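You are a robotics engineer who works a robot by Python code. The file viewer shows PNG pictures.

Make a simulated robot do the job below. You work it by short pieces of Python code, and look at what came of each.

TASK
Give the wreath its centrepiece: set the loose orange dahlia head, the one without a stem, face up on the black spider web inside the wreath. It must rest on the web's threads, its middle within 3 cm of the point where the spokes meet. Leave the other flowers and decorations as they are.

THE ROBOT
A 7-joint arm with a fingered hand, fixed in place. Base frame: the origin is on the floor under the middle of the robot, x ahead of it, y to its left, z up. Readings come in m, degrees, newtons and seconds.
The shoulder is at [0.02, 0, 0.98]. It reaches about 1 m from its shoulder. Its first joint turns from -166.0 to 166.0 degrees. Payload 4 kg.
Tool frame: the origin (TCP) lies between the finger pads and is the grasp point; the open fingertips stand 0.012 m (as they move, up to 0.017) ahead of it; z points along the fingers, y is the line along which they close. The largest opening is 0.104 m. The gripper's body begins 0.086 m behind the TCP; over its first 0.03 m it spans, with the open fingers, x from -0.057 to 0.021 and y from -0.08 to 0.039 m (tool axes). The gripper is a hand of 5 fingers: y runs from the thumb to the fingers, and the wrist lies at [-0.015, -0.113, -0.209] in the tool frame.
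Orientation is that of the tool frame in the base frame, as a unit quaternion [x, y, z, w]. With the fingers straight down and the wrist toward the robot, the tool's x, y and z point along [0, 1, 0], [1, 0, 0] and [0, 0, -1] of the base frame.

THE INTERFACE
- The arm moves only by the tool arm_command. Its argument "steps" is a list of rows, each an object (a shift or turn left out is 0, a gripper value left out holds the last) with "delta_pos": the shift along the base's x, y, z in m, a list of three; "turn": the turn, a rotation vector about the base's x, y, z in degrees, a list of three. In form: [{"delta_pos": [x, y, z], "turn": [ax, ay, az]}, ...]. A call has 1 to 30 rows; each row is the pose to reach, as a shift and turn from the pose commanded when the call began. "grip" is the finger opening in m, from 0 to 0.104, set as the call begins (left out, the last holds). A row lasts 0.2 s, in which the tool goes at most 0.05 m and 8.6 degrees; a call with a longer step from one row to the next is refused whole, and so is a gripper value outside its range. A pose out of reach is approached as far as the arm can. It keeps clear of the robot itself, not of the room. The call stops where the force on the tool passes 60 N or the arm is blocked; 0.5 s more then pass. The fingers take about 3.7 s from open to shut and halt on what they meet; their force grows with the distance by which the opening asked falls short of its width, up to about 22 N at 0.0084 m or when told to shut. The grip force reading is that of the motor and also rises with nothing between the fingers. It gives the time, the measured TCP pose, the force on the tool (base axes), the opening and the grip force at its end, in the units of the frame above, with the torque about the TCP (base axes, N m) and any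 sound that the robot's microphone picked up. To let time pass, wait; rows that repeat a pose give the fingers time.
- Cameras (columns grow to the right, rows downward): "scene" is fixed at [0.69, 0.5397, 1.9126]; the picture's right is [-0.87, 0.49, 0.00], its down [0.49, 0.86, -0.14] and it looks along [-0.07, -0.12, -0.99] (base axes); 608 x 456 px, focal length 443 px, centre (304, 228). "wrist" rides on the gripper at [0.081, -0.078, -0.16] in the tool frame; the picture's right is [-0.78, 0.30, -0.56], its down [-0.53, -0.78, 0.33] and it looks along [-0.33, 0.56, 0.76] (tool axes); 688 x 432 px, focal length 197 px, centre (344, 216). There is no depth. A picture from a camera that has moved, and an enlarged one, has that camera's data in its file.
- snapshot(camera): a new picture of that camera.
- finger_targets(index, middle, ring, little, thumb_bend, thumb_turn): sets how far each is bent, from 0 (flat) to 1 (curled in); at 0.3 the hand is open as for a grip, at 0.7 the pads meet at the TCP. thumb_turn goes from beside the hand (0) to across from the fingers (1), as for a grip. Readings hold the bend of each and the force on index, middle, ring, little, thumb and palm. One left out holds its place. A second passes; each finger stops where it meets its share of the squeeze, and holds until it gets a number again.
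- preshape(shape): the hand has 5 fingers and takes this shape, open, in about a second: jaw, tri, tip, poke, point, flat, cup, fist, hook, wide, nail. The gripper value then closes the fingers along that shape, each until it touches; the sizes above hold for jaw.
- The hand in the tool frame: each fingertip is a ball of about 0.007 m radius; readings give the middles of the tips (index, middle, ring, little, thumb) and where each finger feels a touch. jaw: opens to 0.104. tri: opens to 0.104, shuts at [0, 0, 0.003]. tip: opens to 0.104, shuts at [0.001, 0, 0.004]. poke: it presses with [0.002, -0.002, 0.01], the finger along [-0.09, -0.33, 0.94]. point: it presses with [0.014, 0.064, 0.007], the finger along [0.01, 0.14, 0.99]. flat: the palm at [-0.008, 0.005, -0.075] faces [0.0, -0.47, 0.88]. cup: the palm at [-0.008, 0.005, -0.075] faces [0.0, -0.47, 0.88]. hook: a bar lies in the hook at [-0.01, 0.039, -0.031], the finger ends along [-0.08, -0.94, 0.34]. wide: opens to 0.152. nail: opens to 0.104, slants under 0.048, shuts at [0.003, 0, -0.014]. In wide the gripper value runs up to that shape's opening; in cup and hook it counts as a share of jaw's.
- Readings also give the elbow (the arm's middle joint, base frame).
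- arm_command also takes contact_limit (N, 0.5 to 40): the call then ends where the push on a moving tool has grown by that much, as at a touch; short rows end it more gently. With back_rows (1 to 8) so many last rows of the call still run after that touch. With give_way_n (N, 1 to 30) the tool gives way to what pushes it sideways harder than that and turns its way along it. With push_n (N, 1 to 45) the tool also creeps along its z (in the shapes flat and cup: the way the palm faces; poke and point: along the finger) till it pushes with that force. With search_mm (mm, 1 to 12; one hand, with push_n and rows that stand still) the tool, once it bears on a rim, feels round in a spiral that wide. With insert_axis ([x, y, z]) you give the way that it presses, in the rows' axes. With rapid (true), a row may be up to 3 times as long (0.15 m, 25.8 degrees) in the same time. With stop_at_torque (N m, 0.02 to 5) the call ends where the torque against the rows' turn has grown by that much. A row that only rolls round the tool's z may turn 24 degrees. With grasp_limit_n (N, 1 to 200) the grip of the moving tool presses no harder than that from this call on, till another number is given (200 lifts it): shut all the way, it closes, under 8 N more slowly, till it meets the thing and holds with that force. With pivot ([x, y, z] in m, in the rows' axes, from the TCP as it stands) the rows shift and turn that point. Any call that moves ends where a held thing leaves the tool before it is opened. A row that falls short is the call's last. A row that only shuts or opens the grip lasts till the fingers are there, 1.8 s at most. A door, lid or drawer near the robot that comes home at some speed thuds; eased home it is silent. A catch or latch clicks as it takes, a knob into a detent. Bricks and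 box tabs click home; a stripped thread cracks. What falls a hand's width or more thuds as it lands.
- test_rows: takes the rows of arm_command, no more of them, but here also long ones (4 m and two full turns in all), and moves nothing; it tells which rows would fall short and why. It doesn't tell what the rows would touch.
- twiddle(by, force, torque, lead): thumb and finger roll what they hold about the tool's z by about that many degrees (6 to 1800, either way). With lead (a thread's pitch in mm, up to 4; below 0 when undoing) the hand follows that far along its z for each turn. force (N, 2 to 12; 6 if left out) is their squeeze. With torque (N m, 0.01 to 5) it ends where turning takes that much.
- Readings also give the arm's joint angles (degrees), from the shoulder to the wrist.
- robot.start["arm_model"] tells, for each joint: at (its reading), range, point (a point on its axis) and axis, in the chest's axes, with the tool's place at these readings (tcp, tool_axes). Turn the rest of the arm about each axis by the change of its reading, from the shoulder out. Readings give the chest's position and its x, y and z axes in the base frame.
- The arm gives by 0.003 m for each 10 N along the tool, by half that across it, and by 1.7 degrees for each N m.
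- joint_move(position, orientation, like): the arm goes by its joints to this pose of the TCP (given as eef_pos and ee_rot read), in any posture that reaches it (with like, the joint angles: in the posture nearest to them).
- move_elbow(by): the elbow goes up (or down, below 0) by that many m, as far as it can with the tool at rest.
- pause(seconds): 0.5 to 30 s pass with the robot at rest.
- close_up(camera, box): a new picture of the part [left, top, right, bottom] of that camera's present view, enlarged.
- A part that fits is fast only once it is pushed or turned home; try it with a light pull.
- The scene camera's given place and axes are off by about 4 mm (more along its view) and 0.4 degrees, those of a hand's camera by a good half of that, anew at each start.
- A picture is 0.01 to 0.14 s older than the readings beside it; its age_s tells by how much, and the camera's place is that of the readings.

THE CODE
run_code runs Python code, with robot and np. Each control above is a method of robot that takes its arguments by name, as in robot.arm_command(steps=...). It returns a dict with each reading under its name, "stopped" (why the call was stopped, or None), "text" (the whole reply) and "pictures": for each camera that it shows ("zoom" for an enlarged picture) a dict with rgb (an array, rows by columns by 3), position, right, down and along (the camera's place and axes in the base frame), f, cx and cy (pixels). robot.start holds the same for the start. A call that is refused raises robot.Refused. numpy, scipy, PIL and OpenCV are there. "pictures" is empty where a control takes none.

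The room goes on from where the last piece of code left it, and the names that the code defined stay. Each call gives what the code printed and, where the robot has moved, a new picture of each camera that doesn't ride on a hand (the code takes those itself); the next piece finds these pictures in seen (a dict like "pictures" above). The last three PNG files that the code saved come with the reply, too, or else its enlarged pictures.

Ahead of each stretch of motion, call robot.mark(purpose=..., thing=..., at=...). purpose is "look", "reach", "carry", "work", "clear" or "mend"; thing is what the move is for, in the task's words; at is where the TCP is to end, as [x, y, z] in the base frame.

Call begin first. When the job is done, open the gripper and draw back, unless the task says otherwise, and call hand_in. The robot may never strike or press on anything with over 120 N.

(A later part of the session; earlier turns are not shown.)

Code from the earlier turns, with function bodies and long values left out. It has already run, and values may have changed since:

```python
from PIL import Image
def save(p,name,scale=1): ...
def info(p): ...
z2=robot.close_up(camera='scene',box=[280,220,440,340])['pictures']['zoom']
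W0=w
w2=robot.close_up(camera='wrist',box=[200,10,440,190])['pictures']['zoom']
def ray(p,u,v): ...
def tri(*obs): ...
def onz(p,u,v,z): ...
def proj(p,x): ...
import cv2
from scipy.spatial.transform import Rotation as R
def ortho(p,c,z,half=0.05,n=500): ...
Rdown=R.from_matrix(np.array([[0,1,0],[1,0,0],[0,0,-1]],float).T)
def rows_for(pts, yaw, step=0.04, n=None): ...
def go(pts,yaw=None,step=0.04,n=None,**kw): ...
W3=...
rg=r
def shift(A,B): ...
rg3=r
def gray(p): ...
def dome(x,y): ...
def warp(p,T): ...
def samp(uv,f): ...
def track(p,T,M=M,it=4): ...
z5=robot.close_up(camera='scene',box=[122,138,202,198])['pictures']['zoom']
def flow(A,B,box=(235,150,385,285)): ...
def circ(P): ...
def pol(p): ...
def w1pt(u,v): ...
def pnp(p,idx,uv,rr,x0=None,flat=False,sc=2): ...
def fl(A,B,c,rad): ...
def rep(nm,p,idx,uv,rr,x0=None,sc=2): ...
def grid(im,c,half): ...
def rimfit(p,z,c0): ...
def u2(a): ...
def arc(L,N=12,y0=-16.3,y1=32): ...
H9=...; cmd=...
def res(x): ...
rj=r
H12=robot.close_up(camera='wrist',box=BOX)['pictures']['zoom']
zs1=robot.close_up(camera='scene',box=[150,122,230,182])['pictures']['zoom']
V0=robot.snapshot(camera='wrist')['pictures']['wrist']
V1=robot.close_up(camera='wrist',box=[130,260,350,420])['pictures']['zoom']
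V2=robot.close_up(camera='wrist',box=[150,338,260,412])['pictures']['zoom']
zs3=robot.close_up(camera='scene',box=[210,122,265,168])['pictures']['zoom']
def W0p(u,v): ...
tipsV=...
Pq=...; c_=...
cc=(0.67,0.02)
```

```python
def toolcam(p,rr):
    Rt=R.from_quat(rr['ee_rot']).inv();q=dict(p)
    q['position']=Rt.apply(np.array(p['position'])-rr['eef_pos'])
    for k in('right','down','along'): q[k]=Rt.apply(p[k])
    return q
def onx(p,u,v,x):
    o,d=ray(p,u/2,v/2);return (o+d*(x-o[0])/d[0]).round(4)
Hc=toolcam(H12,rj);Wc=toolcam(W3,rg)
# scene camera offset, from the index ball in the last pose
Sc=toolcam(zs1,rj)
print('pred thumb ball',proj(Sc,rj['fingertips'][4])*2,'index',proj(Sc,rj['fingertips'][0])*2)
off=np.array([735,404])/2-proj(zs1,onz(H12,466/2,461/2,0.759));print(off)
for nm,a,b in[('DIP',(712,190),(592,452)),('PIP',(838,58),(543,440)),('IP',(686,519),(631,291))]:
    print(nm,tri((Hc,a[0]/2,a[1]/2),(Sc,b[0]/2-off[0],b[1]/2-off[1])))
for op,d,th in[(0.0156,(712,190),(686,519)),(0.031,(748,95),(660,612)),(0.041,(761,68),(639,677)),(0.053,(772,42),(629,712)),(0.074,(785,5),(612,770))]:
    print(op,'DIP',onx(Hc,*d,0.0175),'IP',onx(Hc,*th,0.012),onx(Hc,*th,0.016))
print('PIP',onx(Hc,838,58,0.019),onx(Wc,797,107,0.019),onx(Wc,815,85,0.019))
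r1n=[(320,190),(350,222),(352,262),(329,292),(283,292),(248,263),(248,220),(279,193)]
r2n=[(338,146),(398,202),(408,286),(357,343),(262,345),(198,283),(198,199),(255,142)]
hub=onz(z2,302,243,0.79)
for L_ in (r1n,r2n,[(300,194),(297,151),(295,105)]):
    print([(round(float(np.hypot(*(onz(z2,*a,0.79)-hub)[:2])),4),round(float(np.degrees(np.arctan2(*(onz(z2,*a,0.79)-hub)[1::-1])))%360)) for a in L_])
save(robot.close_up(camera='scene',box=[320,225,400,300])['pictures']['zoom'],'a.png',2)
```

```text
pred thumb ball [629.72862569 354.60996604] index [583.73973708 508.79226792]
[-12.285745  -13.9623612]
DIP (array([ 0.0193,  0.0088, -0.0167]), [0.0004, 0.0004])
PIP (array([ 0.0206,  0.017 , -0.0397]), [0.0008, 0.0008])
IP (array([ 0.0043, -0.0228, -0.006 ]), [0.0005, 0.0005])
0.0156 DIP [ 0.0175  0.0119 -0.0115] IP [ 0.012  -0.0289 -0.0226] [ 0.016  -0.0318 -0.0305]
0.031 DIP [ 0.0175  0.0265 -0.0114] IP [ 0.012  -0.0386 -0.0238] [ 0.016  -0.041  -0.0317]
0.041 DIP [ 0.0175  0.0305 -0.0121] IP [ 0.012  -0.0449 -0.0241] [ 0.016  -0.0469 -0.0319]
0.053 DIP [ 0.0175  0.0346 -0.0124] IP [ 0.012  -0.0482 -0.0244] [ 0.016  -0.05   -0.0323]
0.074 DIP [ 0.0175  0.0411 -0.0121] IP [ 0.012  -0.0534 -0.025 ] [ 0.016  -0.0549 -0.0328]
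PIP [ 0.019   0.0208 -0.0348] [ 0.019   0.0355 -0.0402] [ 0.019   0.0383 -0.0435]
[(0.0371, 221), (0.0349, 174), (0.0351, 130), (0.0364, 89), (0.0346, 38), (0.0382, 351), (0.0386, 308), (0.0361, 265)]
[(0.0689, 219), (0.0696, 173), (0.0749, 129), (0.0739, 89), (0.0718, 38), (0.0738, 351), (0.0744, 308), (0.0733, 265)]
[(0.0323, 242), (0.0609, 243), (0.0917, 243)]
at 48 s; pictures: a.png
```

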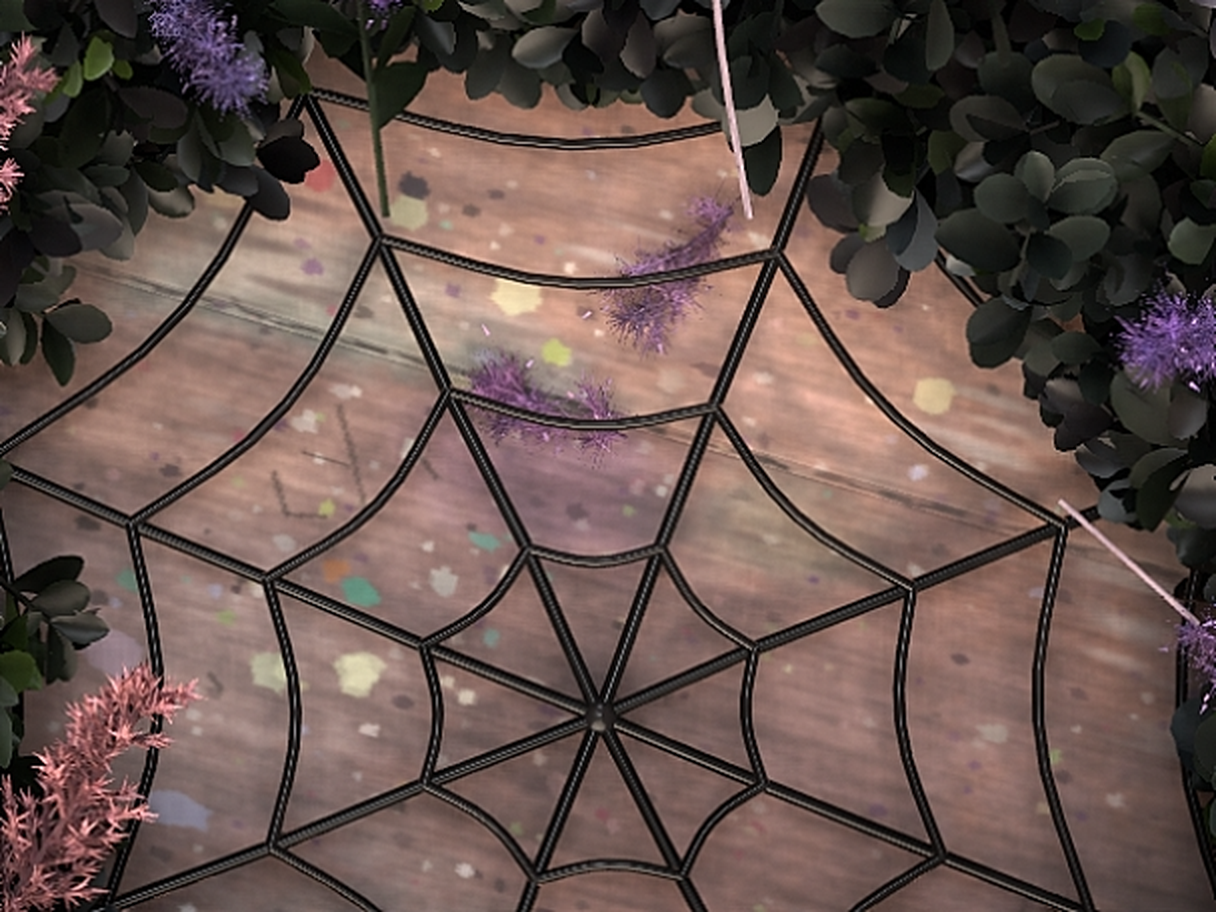

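```python
import time
PROF=np.array([(0,0),(0.013,0),(0.031,0.0073),(0.0277,0.013),(0.0235,0.018),(0.017,0.0228),(0.009,0.0262),(0,0.0262)])
# lookup table of the signed distance to the flower's profile (r,h)
gr=np.arange(0,0.06,0.0001);gh=np.arange(-0.025,0.05,0.0001);GR,GH=np.meshgrid(gr,gh,indexing='ij');Q=np.stack([GR,GH],-1)
best=np.full(GR.shape,9.);bn=np.zeros(Q.shape);ins_=np.ones(GR.shape,bool)
for a,b in zip(PROF[:-1],PROF[1:]):
    e=b-a;t_=np.clip(((Q-a)@e)/(e@e),0,1);d=Q-(a+t_[...,None]*e);dn=np.linalg.norm(d,axis=-1);n_=np.array([e[1],-e[0]])/np.linalg.norm(e)
    ins_&=((Q-a)@n_)<=0;m_=dn<best;best[m_]=dn[m_]
    nn=np.where((dn>1e-6)[...,None],d/np.maximum(dn,1e-9)[...,None]*np.where(((t_>0)&(t_<1))&((d@n_)<0),-1,1)[...,None],n_);bn[m_]=nn[m_]
SD=np.where(ins_,-best,best);SN=bn
def sdf(q):
    r_=np.hypot(q[...,0],q[...,1]);h=q[...,2]
    i=np.clip((r_*1e4+.5).astype(int),0,len(gr)-1);j=np.clip(((h+0.025)*1e4+.5).astype(int),0,len(gh)-1)
    n=SN[i,j];d=SD[i,j]+n[...,0]*(r_-gr[i])+n[...,1]*(h-gh[j])
    return d,n,r_
def websegs():
    A=np.radians(np.array([220,173,129,89,38,351,308,265])-242.5-90);A=np.sort(A%(2*np.pi));S_=[]
    U=np.c_[np.cos(A),np.sin(A)]
    for i in range(8):
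        for a,b in((0,.036),(.036,.072),(.072,.108)): S_.append((U[i]*a,U[i]*b,0.0016))
        j=(i+1)%8;m=(U[i]+U[j]);m/=np.linalg.norm(m)
        for rr,rm in((.0365,.0318),(.072,.061),(.107,.092)): S_+= [(U[i]*rr,m*rm,0.0013),(m*rm,U[j]*rr,0.0013)]
    S_=[s for s in S_ if min(np.hypot(*(p-[0,-0.025])) for p in (s[0],s[1]))<0.07]
    return np.array([np.r_[s[0],-0.0016] for s in S_]),np.array([np.r_[s[1],-0.0016] for s in S_]),np.array([s[2] for s in S_])
WA,WB,WR=websegs();print(len(WA))
def handsegs(Fy,Fz,g,tilt):
    # finger balls at (Fy,Fz), opening g, tilt>0: finger side up
    yf=0.0065+0.5*g;yt=-0.009-0.5*g
    dip=np.interp(g,[0.0156,0.031,0.041,0.053,0.074,0.104],[0.019,0.026,0.030,0.034,0.0405,0.049]);pip=0.030+0.1*g
    ip=np.interp(g,[0.0156,0.031,0.041,0.053,0.074,0.104],[-0.031,-0.0386,-0.043,-0.047,-0.054,-0.062])
    S_=[((.009,yf,.0038),(.0095,dip,-.014),.0072),((.0095,dip,-.014),(.01,pip,-.04),.008),
        ((-.009,yf,.0038),(-.009,dip+.005,-.014),.0072),((-.009,dip+.005,-.014),(-.009,pip+.012,-.04),.008),
        ((0,yt,.003),(0,ip,-.024),.008),((0,ip,-.024),(0,ip+.004,-.06),.01)]
    c,s=np.cos(np.radians(tilt)),np.sin(np.radians(tilt))
    P_=np.array([[a,b] for a,b,_ in S_]);y=P_[...,1]-yf;z=-(P_[...,2]-.0038)
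    Wd=np.stack([-P_[...,0],Fy+c*y-s*z,Fz+s*y+c*z],-1)
    return Wd[:,0],Wd[:,1],np.array([s_[2] for s_ in S_])
def cross(a,b): return np.stack([a[...,1]*b[...,2]-a[...,2]*b[...,1],a[...,2]*b[...,0]-a[...,0]*b[...,2],a[...,0]*b[...,1]-a[...,1]*b[...,0]],-1)
def sim(keys,Y0,B=12,seed=0,plane=False,dt=0.001,err=0.0015,th0=0,Z0=0.0265,mus=(0.35,0.9)):
    rng=np.random.default_rng(seed);keys=np.array(keys,float);m=0.005;Ib=m*np.array([2.3e-4,2.3e-4,3.8e-4])
    hc=rng.uniform(0.009,0.013,B);muh=rng.uniform(*mus,B);muw=rng.uniform(0.3,0.9,B);off=rng.uniform(-err,err,(B,3))
    Rm=np.tile(R.from_euler('x',180+ -th0,degrees=True).as_matrix(),(B,1,1));com=np.c_[0*hc,0*hc,hc]
    x=np.array([0,Y0,Z0])+np.einsum('bij,bj->bi',Rm,com);v=np.zeros((B,3));w=np.zeros((B,3))
    nw=0 if plane else len(WA);nP=len(PROF)-2;N=6+nw+(2*nP if plane else 0)
    mu=np.c_[np.repeat(muh[:,None],6,1),np.repeat(muw[:,None],N-6,1)];s_=np.zeros((B,N,3));k=150;cd=0.25;ts=np.linspace(0,1,15)[:,None];log=[];ki=1;prev=None
    for it in range(int(keys[-1,0]/dt)+1):
        t=it*dt;A_,B_,Rr=handsegs(*[np.interp(t,keys[:,0],keys[:,j]) for j in (1,2,3,4)])
        H=A_[:,None]+ts*(B_-A_)[:,None];hv=np.zeros((N,3))
        if prev is not None: hv[:6]=(H[:,2]-prev[:,2])/dt
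        prev=H;Pt=H[None]+off[:,None,None]
        if nw: Pt=np.concatenate([Pt,np.broadcast_to(WA[:,None]+ts*(WB-WA)[:,None],(B,nw,15,3))],1);Rr=np.r_[Rr,WR]
        q=((Pt-x[:,None,None]).reshape(B,-1,3)@Rm+com[:,None]).reshape(Pt.shape)
        d,n2,r_=sdf(q);j=d.argmin(2)[...,None]
        d=np.take_along_axis(d,j,2)[...,0];r_=np.maximum(np.take_along_axis(r_,j,2),1e-6);n2=np.take_along_axis(n2,j[...,None],2)[:,:,0];q=np.take_along_axis(q,j[...,None],2)[:,:,0]
        nl=np.concatenate([n2[...,:1]*q[...,:2]/r_,n2[...,1:]],-1);RT=Rm.transpose(0,2,1)
        n=-(nl@RT);c=(q-nl*d[...,None]-com[:,None])@RT;pen=Rr-d
        if plane:
            dl=-Rm[:,2,:2];dl=dl+[1e-9,0];dl/=np.linalg.norm(dl,axis=1,keepdims=True)
            pl=np.concatenate([np.concatenate([sg*dl[:,None]*PROF[None,1:-1,:1],np.broadcast_to(PROF[None,1:-1,1:],(B,nP,1))],-1) for sg in(1,-1)],1)
            c2=(pl-com[:,None])@RT;c=np.concatenate([c,c2],1);pen=np.c_[pen,-(c2[...,2]+x[:,2:])];n=np.concatenate([n,np.broadcast_to([0,0,1.],c2.shape)],1)
        vr=v[:,None]+cross(w[:,None],c)-hv;vn=(vr*n).sum(-1);fn=np.where(pen>0,np.maximum(k*pen-cd*vn,0),0)
        vt=vr-vn[...,None]*n;s_=s_+vt*dt;s_-=(s_*n).sum(-1,keepdims=True)*n
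        ft=-k*s_-0.1*vt;sc=np.minimum(1,mu*fn/(np.linalg.norm(ft,axis=-1)+1e-12))[...,None];ft*=sc;s_*=sc
        F=fn[...,None]*n+ft;v+=dt*(F.sum(1)/m+[0,0,-9.81]);tq=cross(c,F).sum(1)
        w+=dt*np.einsum('bij,bj->bi',Rm,np.einsum('bji,bj->bi',Rm,tq)/Ib);w*=1-1.5*dt
        x=x+dt*v;Rm=R.from_rotvec(w*dt).as_matrix()@Rm
        if ki<len(keys) and t>=keys[ki,0]-1e-9:
            a=Rm[:,:,2];log.append((np.degrees(np.arctan2(-a[:,1],-a[:,2])+np.pi/2)%360-90,np.degrees(np.arcsin(a[:,0])),x.copy(),fn[:,:6].max(1)));ki+=1
    return log,muh,muw
def show(res):
    log,muh,muw=res;np.set_printoptions(linewidth=200,suppress=True);print('muh',muh.round(2),'muw',muw.round(2))
    for i,(th,yw,x,f) in enumerate(log): print(i+1,'tilt',th.round().astype(int),'side',np.abs(yw).max().round(),'Y',(x[:,1]*1e3).round().astype(int),'Zmed',(np.median(x[:,2])*1e3).round(),'F',f.max().round(2))
    print('X',(log[-1][2][:,0]*1e3).round())
t0=time.time();Y0=-0.047
keys=[(0,Y0+.027,.034,.066,-20),(.3,Y0+.027,.034,.066,-20),(1.1,Y0+.024,.009,.062,-20),(1.7,Y0+.016,.010,.042,-20),(2.3,Y0+.014,.014,.024,-20),(2.8,Y0+.028,.014,.028,-20),(3.6,Y0+.085,.010,.09,-20),(4.0,Y0+.085,.010,.09,-20)]
show(sim(keys,Y0));print(time.time()-t0)
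show(sim(keys,Y0,plane=True));print(time.time()-t0)
```

```text
48
muh [0.82 0.37 0.75 0.45 0.82 0.65 0.51 0.58 0.37 0.42 0.72 0.71] muw [0.67 0.53 0.9  0.89 0.71 0.69 0.71 0.53 0.38 0.73 0.62 0.49]
1 tilt [0 0 0 0 0 0 0 0 0 0 0 0] side 0.0 Y [-46 -47 -46 -46 -46 -46 -46 -47 -47 -46 -46 -47] Zmed 12.0 F 0.0
2 tilt [36 28 33 31 36 46 29 30 30 23 47 23] side 3.0 Y [-47 -55 -45 -46 -47 -54 -63 -57 -56 -59 -54 -60] Zmed 16.0 F 1.01
3 tilt [ 28  54  25  26  28  37  42  39  49  35  34 -13] side 2.0 Y [-55 -56 -53 -54 -54 -58 -59 -59 -58 -58 -57 -73] Zmed 14.0 F 1.03
4 tilt [ 23 112  21  19  22  41  58  54  96  53  40  -1] side 2.0 Y [-57 -47 -56 -57 -57 -55 -54 -54 -50 -53 -54 -69] Zmed 15.0 F 2.29
5 tilt [ 23 131  19  18  21  85  96 128 128 128  42  20] side 3.0 Y [-56 -37 -55 -55 -55 -37 -38 -38 -38 -40 -41 -61] Zmed 18.0 F 1.8
6 tilt [ 25 180  22  22  23  80 180 180 180 180  50 -14] side 7.0 Y [-55 -27 -54 -54 -55 -39 -10 -23 -27 -26 -35 -73] Zmed 13.0 F 0.01
7 tilt [ 25 180  22  22  23  80 180 180 180 180  50 -14] side 7.0 Y [-55 -27 -54 -54 -55 -39 -10 -23 -27 -26 -35 -73] Zmed 13.0 F 0.01
X [-0. -0. -0. -1.  0. -2. -3.  0.  0.  2. -1. -2.]
3.0414202213287354
muh [0.82 0.37 0.75 0.45 0.82 0.65 0.51 0.58 0.37 0.42 0.72 0.71] muw [0.67 0.53 0.9  0.89 0.71 0.69 0.71 0.53 0.38 0.73 0.62 0.49]
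1 tilt [0 0 0 0 0 0 0 0 0 0 0 0] side 0.0 Y [-47 -47 -47 -47 -47 -47 -47 -47 -47 -47 -47 -47] Zmed 15.0 F 0.0
2 tilt [44 38 41 38 44 48 47 39 38 44 48 39] side 1.0 Y [-46 -53 -46 -46 -47 -47 -51 -56 -56 -52 -47 -51] Zmed 19.0 F 0.78
3 tilt [39 51 36 35 39 46 42 57 52 54 47 40] side 1.0 Y [-54 -56 -53 -54 -54 -55 -59 -58 -58 -59 -55 -56] Zmed 19.0 F 0.87
4 tilt [ 44  92  38  38  43  49 137 132  91 127  50  50] side 20.0 Y [-51 -47 -51 -51 -52 -53 -41 -41 -49 -48 -53 -51] Zmed 22.0 F 1.96
5 tilt [ 50 115  50 137  50  62 134 148 116 134  52  51] side 49.0 Y [-40 -30 -40 -19 -40 -40 -29 -26 -32 -36 -40 -38] Zmed 23.0 F 1.49
6 tilt [ 49 180  59 181  50  59 180 180 180 180  51  49] side 7.0 Y [-34  -8 -35 -12 -35 -36 -11  -9 -20 -20 -34 -33] Zmed 17.0 F 0.01
7 tilt [ 49 180  59 182  50  59 180 180 180 180  51  49] side 3.0 Y [-34  -8 -35 -12 -35 -36 -11  -9 -20 -20 -34 -33] Zmed 17.0 F 0.01
X [-0.  3. -0. 56. -0. -0. 20. 20.  4.  5. -1. -1.]
4.362225532531738
at 48 s; pictures: none, as the robot has not moved
```

```python
GG=[0.0156,0.031,0.041,0.053,0.074,0.104]
def handB(Fy,Fz,g,tilt,ref):
    # ref=+1: (Fy,Fz) is the finger balls' place; ref=-1: the thumb ball's, hand mirrored so the presser is always on the +Y side
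    yf=0.0065+0.5*g;yt=-0.009-0.5*g;o=np.ones_like(g)
    dip=np.interp(g,GG,[0.019,0.026,0.030,0.034,0.0405,0.049]);pip=0.030+0.1*g
    ip=np.interp(g,GG,[-0.031,-0.0386,-0.043,-0.047,-0.054,-0.062])
    X=np.array([.009,.0095,.0095,.01,-.009,-.009,-.009,-.009,0,0,0,0]);Z=np.array([.0038,-.014,-.014,-.04,.0038,-.014,-.014,-.04,.003,-.024,-.024,-.06])
    Y=np.stack([yf,dip,dip,pip,yf,dip+.005,dip+.005,pip+.012,yt,ip,ip,ip+.004],1)
    y=Y-(yf if ref>0 else yt)[:,None];z=-(Z-.0035)[None];c,s=np.cos(np.radians(tilt))[:,None],np.sin(np.radians(tilt))[:,None]
    Wd=np.stack([o[:,None]*X,Fy[:,None]+ref*(c*y-s*z),Fz[:,None]+s*y+c*z],-1)
    return Wd[:,0::2],Wd[:,1::2]
HR=np.array([.0072,.008,.0072,.008,.008,.01])
def simB(tk,K,Y0,ref,seed=0,rep_=8,dt=0.001,err=0.0015,mus=(0.35,0.9),Z0=0.0235,plane=False):
    C=len(K);B=C*rep_;K=np.repeat(K,rep_,0);rng=np.random.default_rng(seed);m=0.005;Ib=m*np.array([2.3e-4,2.3e-4,3.8e-4])
    tl=lambda a:np.tile(a,(C,)+(1,)*(a.ndim-1));ls=lambda a,b:rng.permutation(np.linspace(a,b,rep_))
    hc=tl(ls(0.009,0.013));muh=tl(np.linspace(*mus,rep_));muw=tl(ls(.3,.9));off=tl(np.stack([ls(-err,err) for _ in range(3)],1))
    Rm=np.tile(np.diag([1.,-1,-1]),(B,1,1));com=np.c_[0*hc,0*hc,hc];x=np.c_[0*hc,np.repeat(np.broadcast_to(Y0,C),rep_),(0.0263 if plane else Z0)-hc];v=np.zeros((B,3));w=np.zeros((B,3))
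    nw=0 if plane else len(WA);nP=len(PROF)-2;N=6+nw;NT=N+(2*nP if plane else 0);s_=np.zeros((B,NT,3));k=150;Rr=np.r_[HR,WR[:nw]];log=[];ki=1;prev=None;fmax=np.zeros(B)
    A=np.zeros((B,N,3));E=np.zeros((B,N,3));A[:,6:]=WA[:nw];E[:,6:]=(WB-WA)[:nw];tt=np.full((B,N),.5);ts=np.linspace(0,1,7)
    for it in range(int(round(tk[-1]/dt))+1):
        t=it*dt;i=min(np.searchsorted(tk,t,'right'),len(tk)-1);a=(t-tk[i-1])/(tk[i]-tk[i-1]);kk=K[:,i-1]*(1-a)+K[:,i]*a
        a_,b_=handB(*kk.T,ref);A[:,:6]=a_+off[:,None];E[:,:6]=b_-a_;hv=np.zeros((B,6,3)) if prev is None else (a_-prev)/dt;prev=a_
        if it%12==0:
            qa=(A-x[:,None])@Rm+com[:,None];qe=E@Rm;d=sdf(qa[:,:,None]+ts[:,None]*qe[:,:,None])[0];act=d.min(2)-Rr<0.004
            new=act if it==0 else act&~old;tt[new]=ts[d.argmin(2)][new];old=act;bi,si=np.nonzero(act);s_[:,:N][~act]=0
        Rb=Rm[bi];qa=np.einsum('nj,njk->nk',A[bi,si]-x[bi],Rb)+com[bi];qe=np.einsum('nj,njk->nk',E[bi,si],Rb)
        tc=np.clip(tt[bi,si][:,None]+np.array([0,-1,1])*(0.012,0.06,0.25)[it%3],0,1);q=qa[:,None]+tc[...,None]*qe[:,None]
        d,n2,r_=sdf(q);j=d.argmin(1);ar=np.arange(len(j));d,n2,r_,q=d[ar,j],n2[ar,j],r_[ar,j],q[ar,j];tt[bi,si]=tc[ar,j]
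        nl=np.c_[n2[:,:1]*q[:,:2]/np.maximum(r_,1e-6)[:,None],n2[:,1]];n=-np.einsum('njk,nk->nj',Rb,nl);c=np.einsum('njk,nk->nj',Rb,q-nl*d[:,None]-com[bi]);pen=Rr[si]-d;b2,s2=bi,si
        if plane:
            dl=-Rm[:,2,:2]+[1e-9,0];dl/=np.linalg.norm(dl,axis=1,keepdims=True)
            pl=np.concatenate([np.concatenate([sg*dl[:,None]*PROF[None,1:-1,:1],np.broadcast_to(PROF[None,1:-1,1:],(B,nP,1))],-1) for sg in(1,-1)],1)
            c2=(pl-com[:,None])@Rm.transpose(0,2,1);p2=-(c2[...,2]+x[:,2:]);pb,ps=np.nonzero(p2>-0.0005)
            c=np.r_[c,c2[pb,ps]];pen=np.r_[pen,p2[pb,ps]];n=np.r_[n,np.tile([0,0,1.],(len(pb),1))];b2=np.r_[bi,pb];s2=np.r_[si,ps+N]
        ish=s2<6;vr=v[b2]+cross(w[b2],c)-np.where(ish[:,None],hv[b2,np.minimum(s2,5)],0);vn=(vr*n).sum(-1);fn=np.where(pen>0,np.maximum(k*pen-0.25*vn,0),0)
        vt=vr-vn[:,None]*n;s=s_[b2,s2]+vt*dt;s-=(s*n).sum(-1,keepdims=True)*n
        ft=-k*s-0.1*vt;sc=np.minimum(1,np.where(ish,muh[b2],muw[b2])*fn/(np.linalg.norm(ft,axis=-1)+1e-12))[:,None];s_[b2,s2]=s*sc
        F=fn[:,None]*n+ft*sc;Tq=cross(c,F);sm=lambda Z:np.stack([np.bincount(b2,Z[:,j],B) for j in range(3)],1)
        v+=dt*(sm(F)/m+[0,0,-9.81]);w+=dt*np.einsum('bij,bj->bi',Rm,np.einsum('bji,bj->bi',Rm,sm(Tq))/Ib);w*=1-1.5*dt;x=x+dt*v;Rm=R.from_rotvec(w*dt).as_matrix()@Rm
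        if it%20==0: fmax=np.maximum(fmax,np.bincount(b2,fn*ish,B))
        if ki<len(tk) and t>=tk[ki]-1e-9:
            a=Rm[:,:,2];log.append((np.degrees(np.arctan2(-a[:,1],-a[:,2])+np.pi/2)%360-90,np.degrees(np.arcsin(np.clip(a[:,0],-1,1))),x.copy(),fmax.copy()));ki+=1
    up=Rm[:,2,2];dist=np.hypot(x[:,0],x[:,1])
    score=np.clip(up,-0.8,1)+1.0*(up>0.9)-8*np.minimum(dist,0.1)-0.25*np.clip(fmax-0.5,0,6)
    return score.reshape(C,rep_),(log,muh,muw)
tk=np.array([0,0.15,0.7,1.2,1.7,2.2,2.6,3.1,3.4])
def decode(p,ref):
    # p: 6 keys x (Y,Z,g,tilt) in mm/deg
    k=p.reshape(-1,6,4).copy();k[...,:3]*=1e-3;k[...,2]=np.clip(k[...,2],0.015,0.10);k[...,3]=np.clip(k[...,3],-22,28)
    k[:,0,1]=0.034;k[:,0,2]=np.maximum(k[:,0,2],0.066)
    other=-ref*(k[...,2]+0.0155)*np.sin(np.radians(k[...,3]));k[...,1]=np.maximum(k[...,1],0.0105-np.minimum(other,0))
    last=k[:,-1].copy();last[:,2]=0.075;last[:,0]=np.maximum(0.048,last[:,0]+0.075-k[:,-1,2]-0.02);last[:,3]=np.where(ref*last[:,3]>0,0,last[:,3]);last[:,1]=0.011
    return np.concatenate([k[:,:1],k,last[:,None],last[:,None]],1)
init={1:np.array([[-21,34,70,12],[-22,11,62,0],[-26,11,48,-10],[-28,12,36,-20],[-26,15,26,-22],[-15,15,26,-22]],float).ravel(),
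     -1:np.array([[-21,34,70,-12],[-22,11,62,0],[-26,11,48,12],[-28,12,36,25],[-26,15,26,28],[-15,15,26,28]],float).ravel()}
st={ref:{'m':init[ref].copy(),'s':np.tile([5,4,6,7.],6)} for ref in init}
def cem(ref,n,C=40):
    S_=st[ref]
    for g in range(n):
        Pp=S_['m']+S_['s']*np.random.randn(C,24);Pp[0]=S_['m']
        sc,_=simB(tk,decode(Pp,ref),-0.0465,ref,seed=np.random.randint(1e6),rep_=6);m_=sc.mean(1);e=np.argsort(-m_)[:7]
        print(ref,'mean cand',m_[0].round(2),'best',m_[e[:3]].round(2),'avg',m_.mean().round(2))
        S_['s']=0.6*S_['s']+0.4*Pp[e].std(0);S_['m']=Pp[e].mean(0)
t0=time.time();cem(1,2);cem(-1,2);print(time.time()-t0)
```

```text
1 mean cand 0.21 best [1.67 1.51 1.3 ] avg -0.06
1 mean cand 0.8 best [1.68 1.62 1.57] avg 0.52
-1 mean cand 0.1 best [1.57 1.46 1.1 ] avg 0.12
-1 mean cand 1.36 best [1.57 1.54 1.43] avg 0.41
31.055294275283813
at 48 s; pictures: none, as the robot has not moved
```

```python
t0=time.time();cem(1,4);cem(-1,3);print(time.time()-t0)
for ref in (1,-1):
    K=decode(st[ref]['m'],ref);print(ref);print((K[0]*[1e3,1e3,1e3,1]).round())
    sc,res=simB(tk,K,-0.0465,ref,seed=5,rep_=16,err=0.0025,mus=(0.3,1.0));show(res);print(sc.round(1))
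    sc,res=simB(tk,K,-0.0465,ref,seed=5,rep_=16,err=0.0025,mus=(0.3,1.0),plane=True);print('plane',sc.round(1))
```

```text
1 mean cand 0.91 best [1.74 1.72 1.64] avg 0.92
1 mean cand 1.78 best [1.79 1.78 1.74] avg 1.15
1 mean cand 1.82 best [1.9  1.82 1.81] avg 1.41
1 mean cand 1.82 best [1.87 1.83 1.83] avg 1.52
-1 mean cand 1.07 best [1.5  1.39 1.3 ] avg 0.8
-1 mean cand 1.55 best [1.83 1.79 1.78] avg 1.07
-1 mean cand 1.84 best [1.88 1.84 1.81] avg 1.32
54.27862000465393
1
[[-10.  34.  69.   8.]
 [-10.  34.  69.   8.]
 [-22.  10.  58.  -1.]
 [-18.  12.  41.  -4.]
 [-34.  11.  38. -19.]
 [-25.  15.  33. -22.]
 [-17.  13.  24. -11.]
 [ 48.  11.  75. -11.]
 [ 48.  11.  75. -11.]]
muh [0.3  0.35 0.39 0.44 0.49 0.53 0.58 0.63 0.67 0.72 0.77 0.81 0.86 0.91 0.95 1.  ] muw [0.46 0.66 0.38 0.58 0.9  0.7  0.74 0.54 0.78 0.34 0.42 0.3  0.62 0.86 0.82 0.5 ]
1 tilt [0 0 0 0 0 0 0 0 0 0 0 0 0 0 0 0] side 0.0 Y [-46 -46 -46 -46 -46 -46 -46 -46 -46 -46 -46 -46 -46 -46 -46 -46] Zmed 13.0 F 0.0
2 tilt [23 25 24 27 21 27 25 29 30 21 27 21 31 22 31 33] side 2.0 Y [-54 -54 -55 -55 -54 -55 -55 -55 -54 -54 -55 -53 -52 -54 -52 -52] Zmed 14.0 F 0.88
3 tilt [39 42 39 41 40 41 39 39 39 38 33 31 35 44 36 31] side 5.0 Y [-47 -48 -47 -48 -49 -49 -49 -49 -50 -46 -49 -45 -47 -47 -48 -48] Zmed 19.0 F 1.13
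4 tilt [55 55 58 58 54 58 57 57 57 57 57 56 58 55 58 54] side 3.0 Y [-57 -58 -57 -56 -60 -57 -58 -58 -59 -56 -59 -54 -56 -58 -58 -56] Zmed 20.0 F 1.13
5 tilt [ 81  82  84  85  80  84  83  82  84  78  70 144  76  68  74  78] side 8.0 Y [-46 -47 -46 -45 -50 -46 -47 -47 -48 -45 -48 -38 -47 -48 -48 -45] Zmed 25.0 F 1.13
6 tilt [113 115 116 119 110 117 115 118 119 108 118 117 121  98 120 123] side 9.0 Y [-32 -32 -31 -30 -35 -31 -33 -33 -33 -31 -34 -31 -32 -35 -34 -32] Zmed 24.0 F 1.13
7 tilt [180 180 180 180 180 180 180 180 180 180 180 180 180 176 180 182] side 4.0 Y [-17 -13 -14 -12 -10 -12 -13 -15 -16 -13 -17 -16 -13  -7 -14 -11] Zmed 11.0 F 1.13
8 tilt [180 180 180 180 180 180 180 180 180 180 180 180 180 180 180 180] side 1.0 Y [-18 -13 -14 -12 -10 -12 -13 -15 -16 -13 -18 -16 -13  -7 -15 -12] Zmed 11.0 F 1.13
X [ 8.  2.  1.  2.  2.  2.  1.  0. -1.  2.  2. -3.  3.  2.  1.  8.]
[[1.8 1.9 1.9 1.9 1.8 1.9 1.9 1.9 1.9 1.8 1.8 1.7 1.9 1.9 1.9 1.8]]
plane [[ 1.9  1.9  2.   1.9  1.9  2.   1.9  1.7  1.8 -1.1 -1.  -1.1 -0.1  1.9 -0.9 -1.1]]
-1
[[-16.  34.  70. -15.]
 [-16.  34.  70. -15.]
 [-20.  10.  62.   3.]
 [-16.  10.  47.   1.]
 [-35.  10.  40.  24.]
 [-23.  17.  25.  24.]
 [ -8.  13.  27.  28.]
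 [ 48.  11.  75.  28.]
 [ 48.  11.  75.  28.]]
muh [0.3  0.35 0.39 0.44 0.49 0.53 0.58 0.63 0.67 0.72 0.77 0.81 0.86 0.91 0.95 1.  ] muw [0.46 0.66 0.38 0.58 0.9  0.7  0.74 0.54 0.78 0.34 0.42 0.3  0.62 0.86 0.82 0.5 ]
1 tilt [0 0 0 0 0 0 0 0 0 0 0 0 0 0 0 0] side 0.0 Y [-46 -46 -46 -46 -46 -46 -46 -46 -46 -46 -46 -46 -46 -46 -46 -46] Zmed 13.0 F 0.0
2 tilt [21 22 22 25 24 40 33 24 34 19 26 19 39 27 31 47] side 5.0 Y [-54 -54 -55 -54 -51 -46 -47 -57 -46 -54 -55 -53 -47 -48 -48 -46] Zmed 15.0 F 0.96
3 tilt [30 33 34 36 28 46 43 29 44 20 25 20 24 38 42 25] side 14.0 Y [-50 -51 -49 -49 -49 -53 -43 -51 -42 -47 -50 -46 -48 -44 -44 -48] Zmed 17.0 F 1.3
4 tilt [50 50 59 60 47 58 54 54 54 54 53 52 55 48 55 56] side 12.0 Y [-59 -60 -59 -58 -61 -59 -60 -61 -61 -58 -61 -57 -59 -60 -60 -58] Zmed 20.0 F 1.3
5 tilt [ 95  96 116 108  91  95  95 100 101  95 117 102  93  88  99  94] side 12.0 Y [-40 -41 -39 -38 -43 -40 -41 -41 -42 -39 -41 -37 -39 -41 -42 -39] Zmed 25.0 F 1.3
6 tilt [128 129 140 141 127 133 131 135 136 136 138 135 131 132 134 136] side 5.0 Y [-25 -25 -27 -25 -28 -22 -25 -26 -27 -26 -30 -25 -22 -28 -27 -23] Zmed 21.0 F 1.3
7 tilt [180 179 180 179 177 179 179 180 180 180 180 180 183 180 180 180] side 2.0 Y [-14 -13 -16 -15 -12  -9 -12 -15 -15 -14 -20 -14  -6 -15 -13 -11] Zmed 11.0 F 1.3
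8 tilt [180 180 180 179 180 180 180 180 180 180 180 180 180 180 180 180] side 0.0 Y [-14 -13 -17 -15 -12  -9 -11 -16 -16 -14 -20 -15  -7 -15 -13 -11] Zmed 11.0 F 1.3
X [ 2.  3. -1. -1.  3.  1. -3. -1.  3. -0.  0. -0.  2. -2. -4.  0.]
[[1.9 1.9 1.9 1.9 1.8 1.9 1.9 1.9 1.8 1.7 1.7 1.7 1.8 1.8 1.9 1.8]]
plane [[ 1.9  1.9  1.9  1.9  1.8  1.9  1.9  1.5  1.9 -1.4 -0.9 -1.  -0.8  1.8  1.9 -0.8]]
at 48 s; pictures: none, as the robot has not moved
```

```python
Rt=R.from_quat(rg3['ee_rot'])
for z in (0.94,0.96): print('cam housing',[Rt.inv().apply(onz(z5,u/2,v/2,z)+[-0.002,0.007,0]-rg3['eef_pos']).round(3).tolist() for u,v in[(776,580),(925,515),(1018,657),(912,735),(855,715)]])
# table front from the first wrist picture
def onedge(p,u,v,s):
    o,d=ray(p,u,v);return (o+d*(s-o[0]-o[1])/(d[0]+d[1])).round(3)
print('top lower edge',onedge(w2,700/2,812/2,0.8065),'apron bottom',[onedge(w2,700/2,826/2,0.8065+1.414*i) for i in (0.02,0.03,0.04,0.05)],'knob',onedge(w2,232/2,845/2,0.825))
from scipy.spatial.transform import Slerp
from scipy.interpolate import CubicSpline,PchipInterpolator
def ori(yaw,tilt=0,roll=0):
    # tilt>0: finger side up; roll>0: index side up (hand leans to the little finger's side)
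    return R.from_euler('z',yaw,degrees=True)*R.from_euler('y',-tilt,degrees=True)*R.from_euler('x',roll,degrees=True)*Rdown
print(ori(32,5.7).as_quat().round(3),cmd)
C6=np.r_[cmd['p'],32,5.7,0]
def path6(way,step=0.04,rstep=7,n=None,ease=0.2):
    Wp=np.array([C6]+[np.array(w_,float) for w_ in way])
    cost=lambda D:np.maximum(np.linalg.norm(D[:,:3],axis=1)/step,np.linalg.norm(D[:,3:],axis=1)/rstep)
    s=np.r_[0,np.cumsum(cost(np.diff(Wp,axis=0))+1e-6)];Cv=PchipInterpolator(s,Wp)(np.linspace(0,s[-1],600));L=np.r_[0,np.cumsum(cost(np.diff(Cv,axis=0))+1e-12)]
    if n is None: n=int(max(2,np.ceil(L[-1]/(1-ease))))
    u=(np.arange(n)+.5)/n;v=np.clip(np.minimum(u,1-u)/ease,0,1);f=np.cumsum(v)/v.sum()
    return np.array([[np.interp(a*L[-1],L,Cv[:,j]) for j in range(6)] for a in f])
def rows6(Pp): return [{'delta_pos':[float(q) for q in p[:3]-C6[:3]],'turn':[float(q) for q in np.degrees((ori(*p[3:])*ori(*C6[3:]).inv()).as_rotvec())]} for p in Pp]
def go6(Pp,quiet=False,**kw):
    global C6
    r=robot.arm_command(steps=rows6(Pp),**kw);C6=np.array(Pp[-1],float)
    if r['stopped']: C6[:3]=r['eef_pos']
    if not quiet or r['stopped']: print(r['text'])
    return r
HS=[((0.009,.044,.004),.008),((-.009,.044,.004),.008),((0,-.045,.003),.009),((0,-.054,-.024),.012),((0,-.05,-.065),.024),((.01,.038,-.04),.012),((-.009,.05,-.04),.012),((-.03,.02,-.045),.014),((-.046,.015,-.05),.013),
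    ((0,.01,-.09),.026),((-.035,.005,-.09),.026),((-.015,-.04,-.12),.042),((-.015,-.075,-.16),.042),((-.015,-.113,-.209),.055),((.085,-.085,-.17),.026),((.05,-.09,-.175),.015)]
HSp=np.array([h[0] for h in HS]);HSr=np.array([h[1] for h in HS])
def segd(Pn,a,b):
    a,b=np.array(a),np.array(b);t=np.clip((Pn-a)@(b-a)/((b-a)@(b-a)),0,1);return np.linalg.norm(Pn-a-t[:,None]*(b-a),axis=1)
def clear(p):
    Pn=ori(*p[3:]).apply(HSp)+p[:3];s=(Pn[:,0]+Pn[:,1]-0.808)/2**.5
    box=lambda s0,za,zb:np.hypot(np.maximum(s0-s,0),np.maximum(0,np.maximum(za-Pn[:,2],Pn[:,2]-zb)))
    return {'top':(box(0,0.72,0.76)-HSr).min().round(3),'apron':(box(0.025,0.6,0.73)-HSr).min().round(3),'pliers':(np.minimum(segd(Pn,(.665,.098,.77),(.75,.18,.77)),segd(Pn,(.6,.215,.77),(.72,.2,.77)))-HSr-0.012).min().round(3)}
way=[(0.735,0.02,0.785,24,4,0),(0.665,-0.035,0.72,8,2,2),(0.65,-0.035,0.60,-14,0,6),(0.654,0.006,0.512,-50,-5,8)]
Pp=path6(way,step=0.045,rstep=7.5)
for p in Pp: print(p.round(3),clear(p))
print(clear(np.array([0.655,0.008,0.467,-52,-5,8])))
print(robot.test_rows(steps=rows6(np.r_[Pp,[[0.655,0.008,0.467,-52,-5,8]]]))['text'])
```

```text
cam housing [[0.071, -0.067, -0.161], [0.064, -0.089, -0.161], [0.087, -0.101, -0.162], [0.097, -0.084, -0.161], [0.093, -0.076, -0.161]]
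cam housing [[0.077, -0.072, -0.181], [0.07, -0.094, -0.181], [0.093, -0.105, -0.182], [0.102, -0.089, -0.181], [0.098, -0.081, -0.181]]
top lower edge [0.754 0.053 0.718] apron bottom [array([0.798, 0.036, 0.656]), array([0.817, 0.032, 0.635]), array([0.835, 0.028, 0.613]), array([0.854, 0.023, 0.592])] knob [0.604 0.221 0.688]
[0.484 0.874 0.043 0.024] {'p': array([0.77754609, 0.06851343, 0.7807    ]), 'yaw': np.float64(31.999999999999996)}
[ 0.773  0.063  0.782 31.201  5.5    0.   ] {'top': np.float64(0.014), 'apron': np.float64(0.044), 'pliers': np.float64(0.069)}
[ 0.759  0.046  0.784 28.654  4.903  0.   ] {'top': np.float64(0.016), 'apron': np.float64(0.046), 'pliers': np.float64(0.071)}
[ 0.733  0.019  0.785 23.682  3.948  0.002] {'top': np.float64(0.016), 'apron': np.float64(0.05), 'pliers': np.float64(0.081)}
[ 0.702 -0.009  0.77  17.914  3.127  0.464] {'top': np.float64(0.031), 'apron': np.float64(0.065), 'pliers': np.float64(0.094)}
[ 0.675 -0.03   0.741 12.162  2.45   1.346] {'top': np.float64(0.065), 'apron': np.float64(0.09), 'pliers': np.float64(0.096)}
[ 0.661 -0.035  0.704  4.951  1.695  2.512] {'top': np.float64(0.083), 'apron': np.float64(0.106), 'pliers': np.float64(0.101)}
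[ 0.655 -0.035  0.661 -2.274  1.068  4.013] {'top': np.float64(0.092), 'apron': np.float64(0.114), 'pliers': np.float64(0.091)}
[ 0.651 -0.035  0.619 -9.548  0.443  5.429] {'top': np.float64(0.109), 'apron': np.float64(0.12), 'pliers': np.float64(0.067)}
[  0.65   -0.035   0.59  -16.901  -0.321   6.255] {'top': np.float64(0.092), 'apron': np.float64(0.122), 'pliers': np.float64(0.051)}
[  0.65   -0.031   0.566 -24.266  -1.203   6.863] {'top': np.float64(0.076), 'apron': np.float64(0.102), 'pliers': np.float64(0.038)}
[  0.65   -0.023   0.544 -31.625  -2.177   7.379] {'top': np.float64(0.059), 'apron': np.float64(0.084), 'pliers': np.float64(0.032)}
[  0.651  -0.013   0.527 -38.98   -3.242   7.762] {'top': np.float64(0.041), 'apron': np.float64(0.066), 'pliers': np.float64(0.031)}
[  0.653  -0.003   0.517 -45.105  -4.195   7.951] {'top': np.float64(0.028), 'apron': np.float64(0.05), 'pliers': np.float64(0.033)}
[  0.654   0.004   0.513 -48.777  -4.795   7.997] {'top': np.float64(0.02), 'apron': np.float64(0.041), 'pliers': np.float64(0.034)}
[  0.654   0.006   0.512 -50.     -5.      8.   ] {'top': np.float64(0.018), 'apron': np.float64(0.037), 'pliers': np.float64(0.034)}
{'top': np.float64(0.048), 'apron': np.float64(0.033), 'pliers': np.float64(0.076)}
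every row is in reach
fingertips at the last pose, as now bent (base frame): [[0.664, 0.011, 0.465], [0.651, 0.001, 0.463], [0.628, -0.011, 0.52], [0.618, -0.017, 0.525], [0.651, 0.013, 0.466]]
at 48 s; pictures: scene
```

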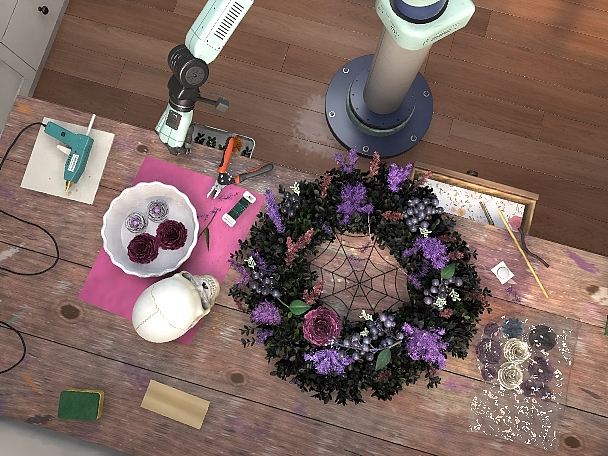

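```python
way=[(0.735,0.02,0.785,24,4,0),(0.665,-0.035,0.72,8,2,2),(0.65,-0.035,0.60,-12,0,6),(0.654,0.006,0.510,-45,-5,8)]
Pp=path6(way,step=0.045,rstep=7.5);print({k:min(clear(p)[k] for p in Pp) for k in('top','apron','pliers')})
robot.mark(purpose='mend',thing='loose orange dahlia head',at=[0.655,0.008,0.467])
r=go6(Pp,grip=0.074);rk=r
V3=robot.snapshot(camera='wrist')['pictures']['wrist'];save(V3,'a.png',2)
V4=robot.close_up(camera='wrist',box=[245,195,405,325])['pictures']['zoom'];save(V4,'b.png',2)
```

```text
{'top': np.float64(0.014), 'apron': np.float64(0.043), 'pliers': np.float64(0.036)}
t: 51.6
eef_pos: [0.6533, 0.0039, 0.5101]
ee_rot: [0.921, 0.38, 0.047, -0.066]
force: [-0.2, -0.3, 0.1]
ft_torque: [0.02, -0.01, 0.03]
opening: 0.0754
grasp_force: 0.1
shape: tri
bend: [0.41, 0.42, 0.95, 0.96, 0.41, 0.99]
finger forces: [0.0, 0.0, 0.0, 0.0, 0.0, 0.1]
fingertips: [[0.0085, 0.0434, 0.0038], [-0.0086, 0.0435, 0.0047], [-0.0243, -0.0074, -0.0565], [-0.0365, -0.0078, -0.0626], [-0.0003, -0.0452, 0.0028]]
joint angles: [-26.1, 83.3, -32.5, 77.0, 56.5, 5.0, 19.2]
elbow: [0.3578, 0.1693, 1.0234]
joints allow a turn about the tool's z of: [100.0, -160.0]
chest position: [-0.0009, 0.0005, 0.9812]
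chest axes: [[1.0, 0.0, 0.0], [0.0, 1.0, 0.0], [0.0, 0.0, 1.0]]
at 52 s; pictures: scene, a.png, b.png
```

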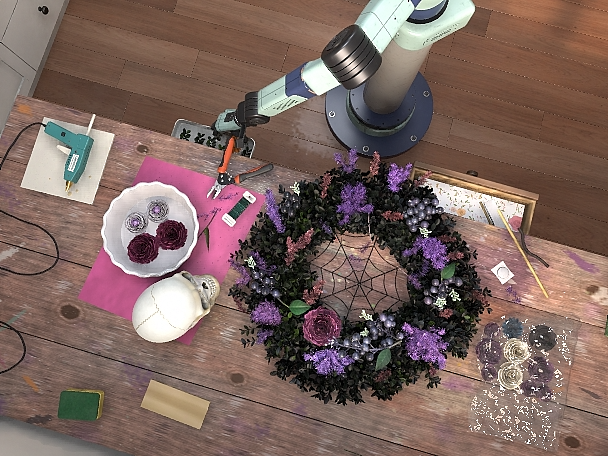

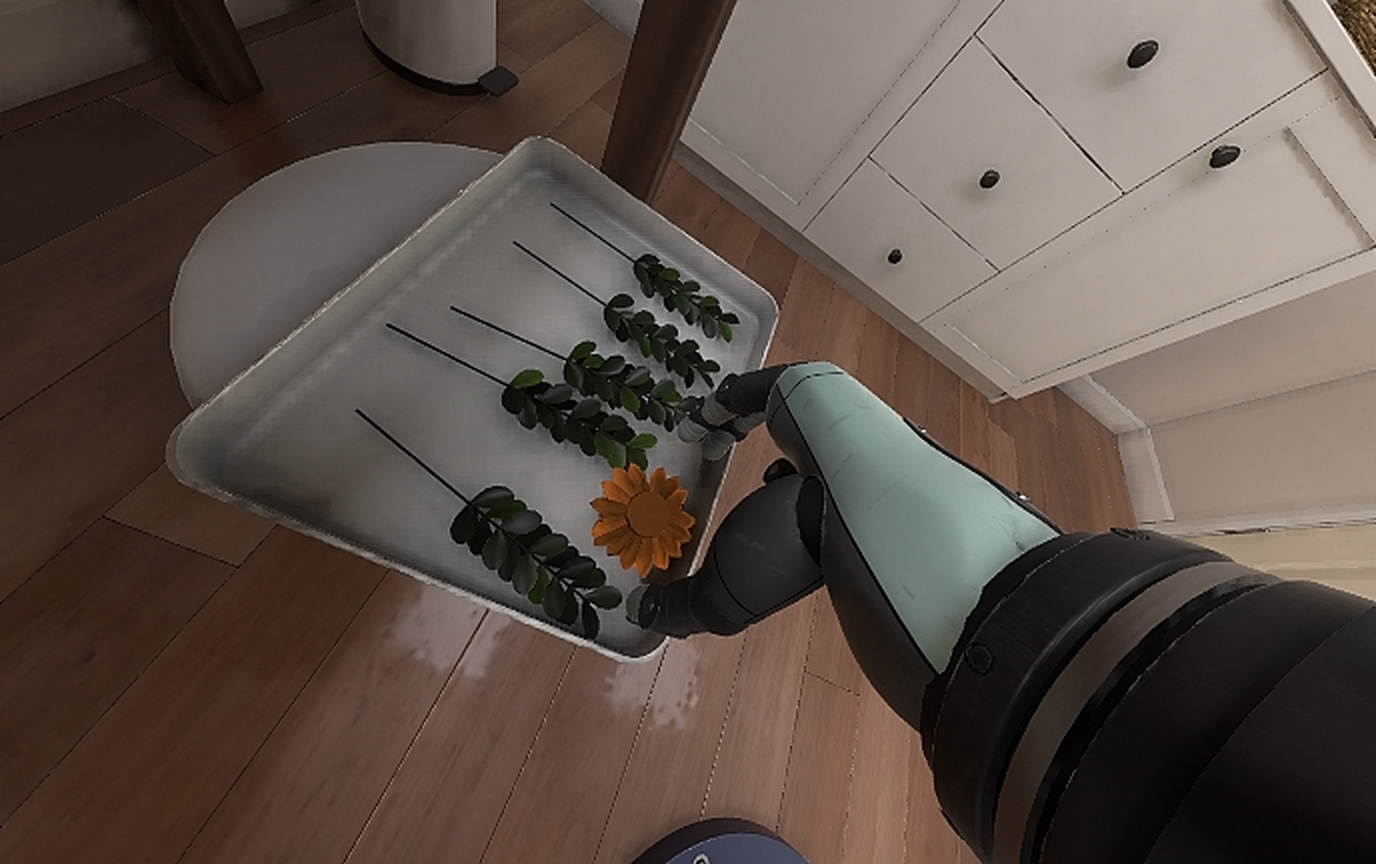

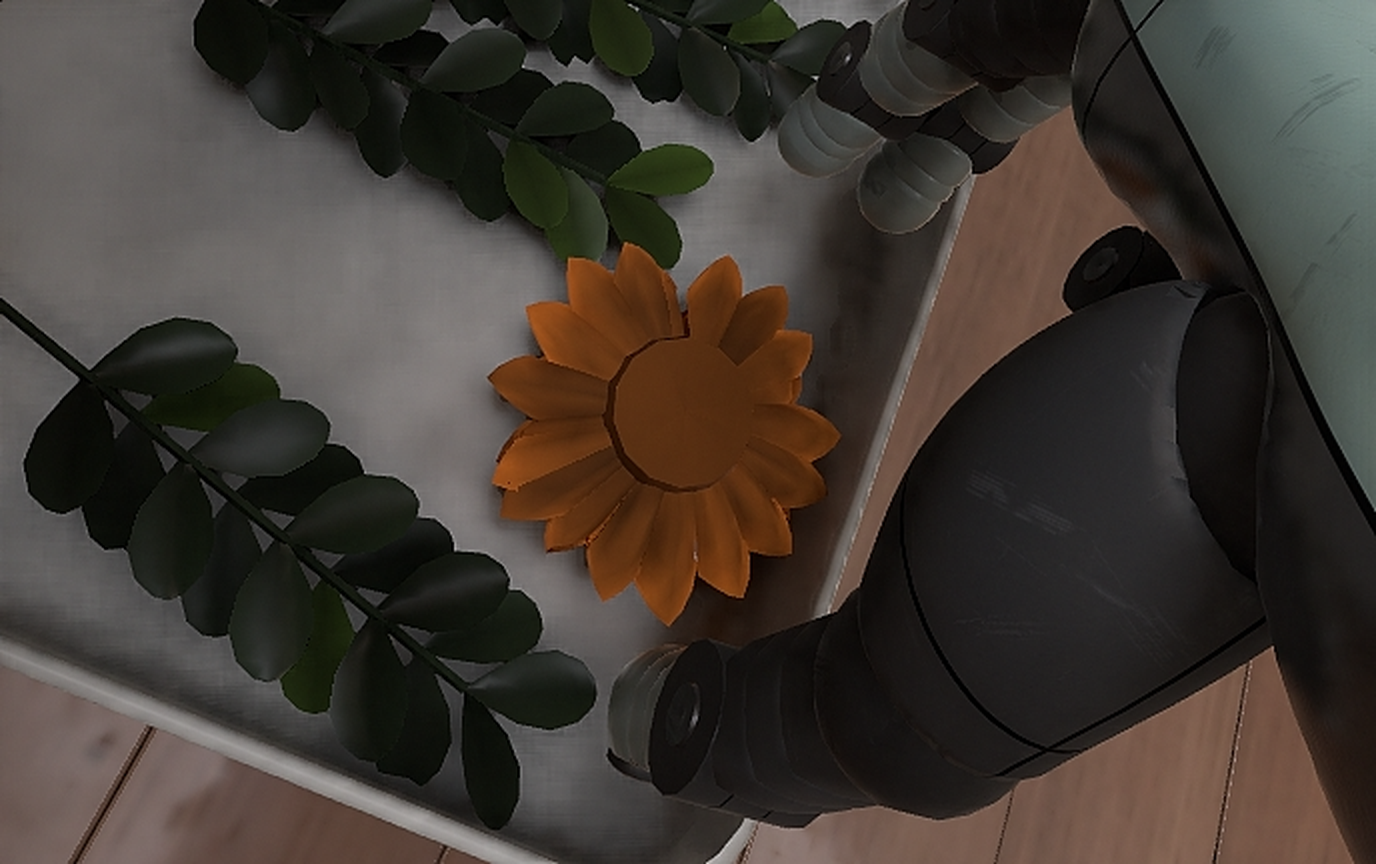

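```python
tips4=[(487,378),(526,306),(568,258),(625,242),(731,254),(785,286),(812,335),(841,437),(828,496),(792,556),(745,599),(669,627),(604,601),(546,549),(500,519),(493,481)]
for z in (0.46,0.465,0.47,0.475):
    Pq=np.array([onz(V4,u/2,v/2,z) for u,v in tips4]);c_,r_=circ(Pq);print(z,c_.round(4),round(r_,4),circ(np.array([onz(V2,u/2,v/2,z) for u,v in tipsV]))[0].round(4))
print(np.degrees(np.arctan2(*(Pq[:,:2]-c_).T[::-1])).round())
T_=np.array([tri((V4,a[0]/2,a[1]/2),(V2,b[0]/2,b[1]/2))[0] for a,b in zip(tips4,tipsV)]);print(T_[:,2],T_.mean(0))
print('disc',tri((V4,684/2,414/2),(V2,668/2,431/2)))
print('sprig2 node',tri((V4,607/2,183/2),(V2,1014/2,188/2)),'leaf',tri((V4,713/2,166/2),(V2,1053/2,327/2)),'leaf',tri((V4,672/2,266/2),(V2,905/2,331/2)))
print('sprig1 node',tri((V4,467/2,690/2),(V2,277/2,318/2)),'leaf',tri((V4,596/2,692/2),(V2,247/2,511/2)))
print('stem ends',tri((V3,357/2,410/2),(V1,623/2,103/2)),tri((V3,451/2,307/2),(V1,822/2,138/2)),tri((V3,514/2,242/2),(V1,968/2,167/2),W0p(698,343)))
cc=(0.655,0.007);im=ortho(V4,cc,0.46,0.07,840);im=np.clip(im*1.6,0,255).astype('uint8')
def px(p): return (int((p[0]-cc[0]+0.07)*6000),int((cc[1]+0.07-p[1])*6000))
for yw,col in((-45,(0,255,0)),(-55,(255,0,255))):
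    for f in ([.009,.0435,.004],[-.009,.0435,.004],[0,-.045,.003]):
        q=ori(yw,-5,8).apply(f)+[0.6545,0.007,0.467];cv2.circle(im,px(q),45,col,1);print(yw,q.round(4))
Image.fromarray(grid(im,cc,0.07)).save('a.png')
```

```text
0.46 [0.657  0.0045] 0.0336 [0.6551 0.0061]
0.465 [0.6568 0.0064] 0.0328 [0.6551 0.0069]
0.47 [0.6567 0.0082] 0.0321 [0.6552 0.0078]
0.475 [0.6565 0.0101] 0.0313 [0.6552 0.0086]
[  59.   35.   15.   -5.  -41.  -62.  -80. -115. -135. -158. -178.  158.  138.  114.   99.   89.]
[0.4794 0.4809 0.4783 0.4773 0.4755 0.4734 0.4704 0.4649 0.463  0.4603 0.4596 0.4554 0.4553 0.4547 0.4638 0.4746] [0.6540875  0.00929375 0.467925  ]
disc (array([0.6555, 0.0078, 0.4748]), [0.0009, 0.0009])
sprig2 node (array([0.7012, 0.0006, 0.4597]), [0.0009, 0.0009]) leaf (array([ 0.6969, -0.0178,  0.4672]), [0.0014, 0.0014]) leaf (array([ 0.6822, -0.0052,  0.4615]), [0.0009, 0.0009])
sprig1 node (array([0.6268, 0.0486, 0.4421]), [0.0, 0.0]) leaf (array([0.6175, 0.0302, 0.4493]), [0.0009, 0.0009])
stem ends (array([0.7507, 0.1242, 0.4659]), [0.0008, 0.0008]) (array([0.8043, 0.073 , 0.4648]), [0.0011, 0.0011]) (array([0.8487, 0.0273, 0.4659]), [0.0014, 0.0008, 0.0007])
-45 [ 0.6917 -0.0168  0.4605]
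-45 [ 0.6789 -0.0292  0.458 ]
-45 [0.6229 0.0392 0.468 ]
-55 [ 0.687  -0.0229  0.4605]
-55 [ 0.6723 -0.0329  0.458 ]
-55 [0.629  0.0442 0.468 ]
at 52 s; pictures: a.png
```

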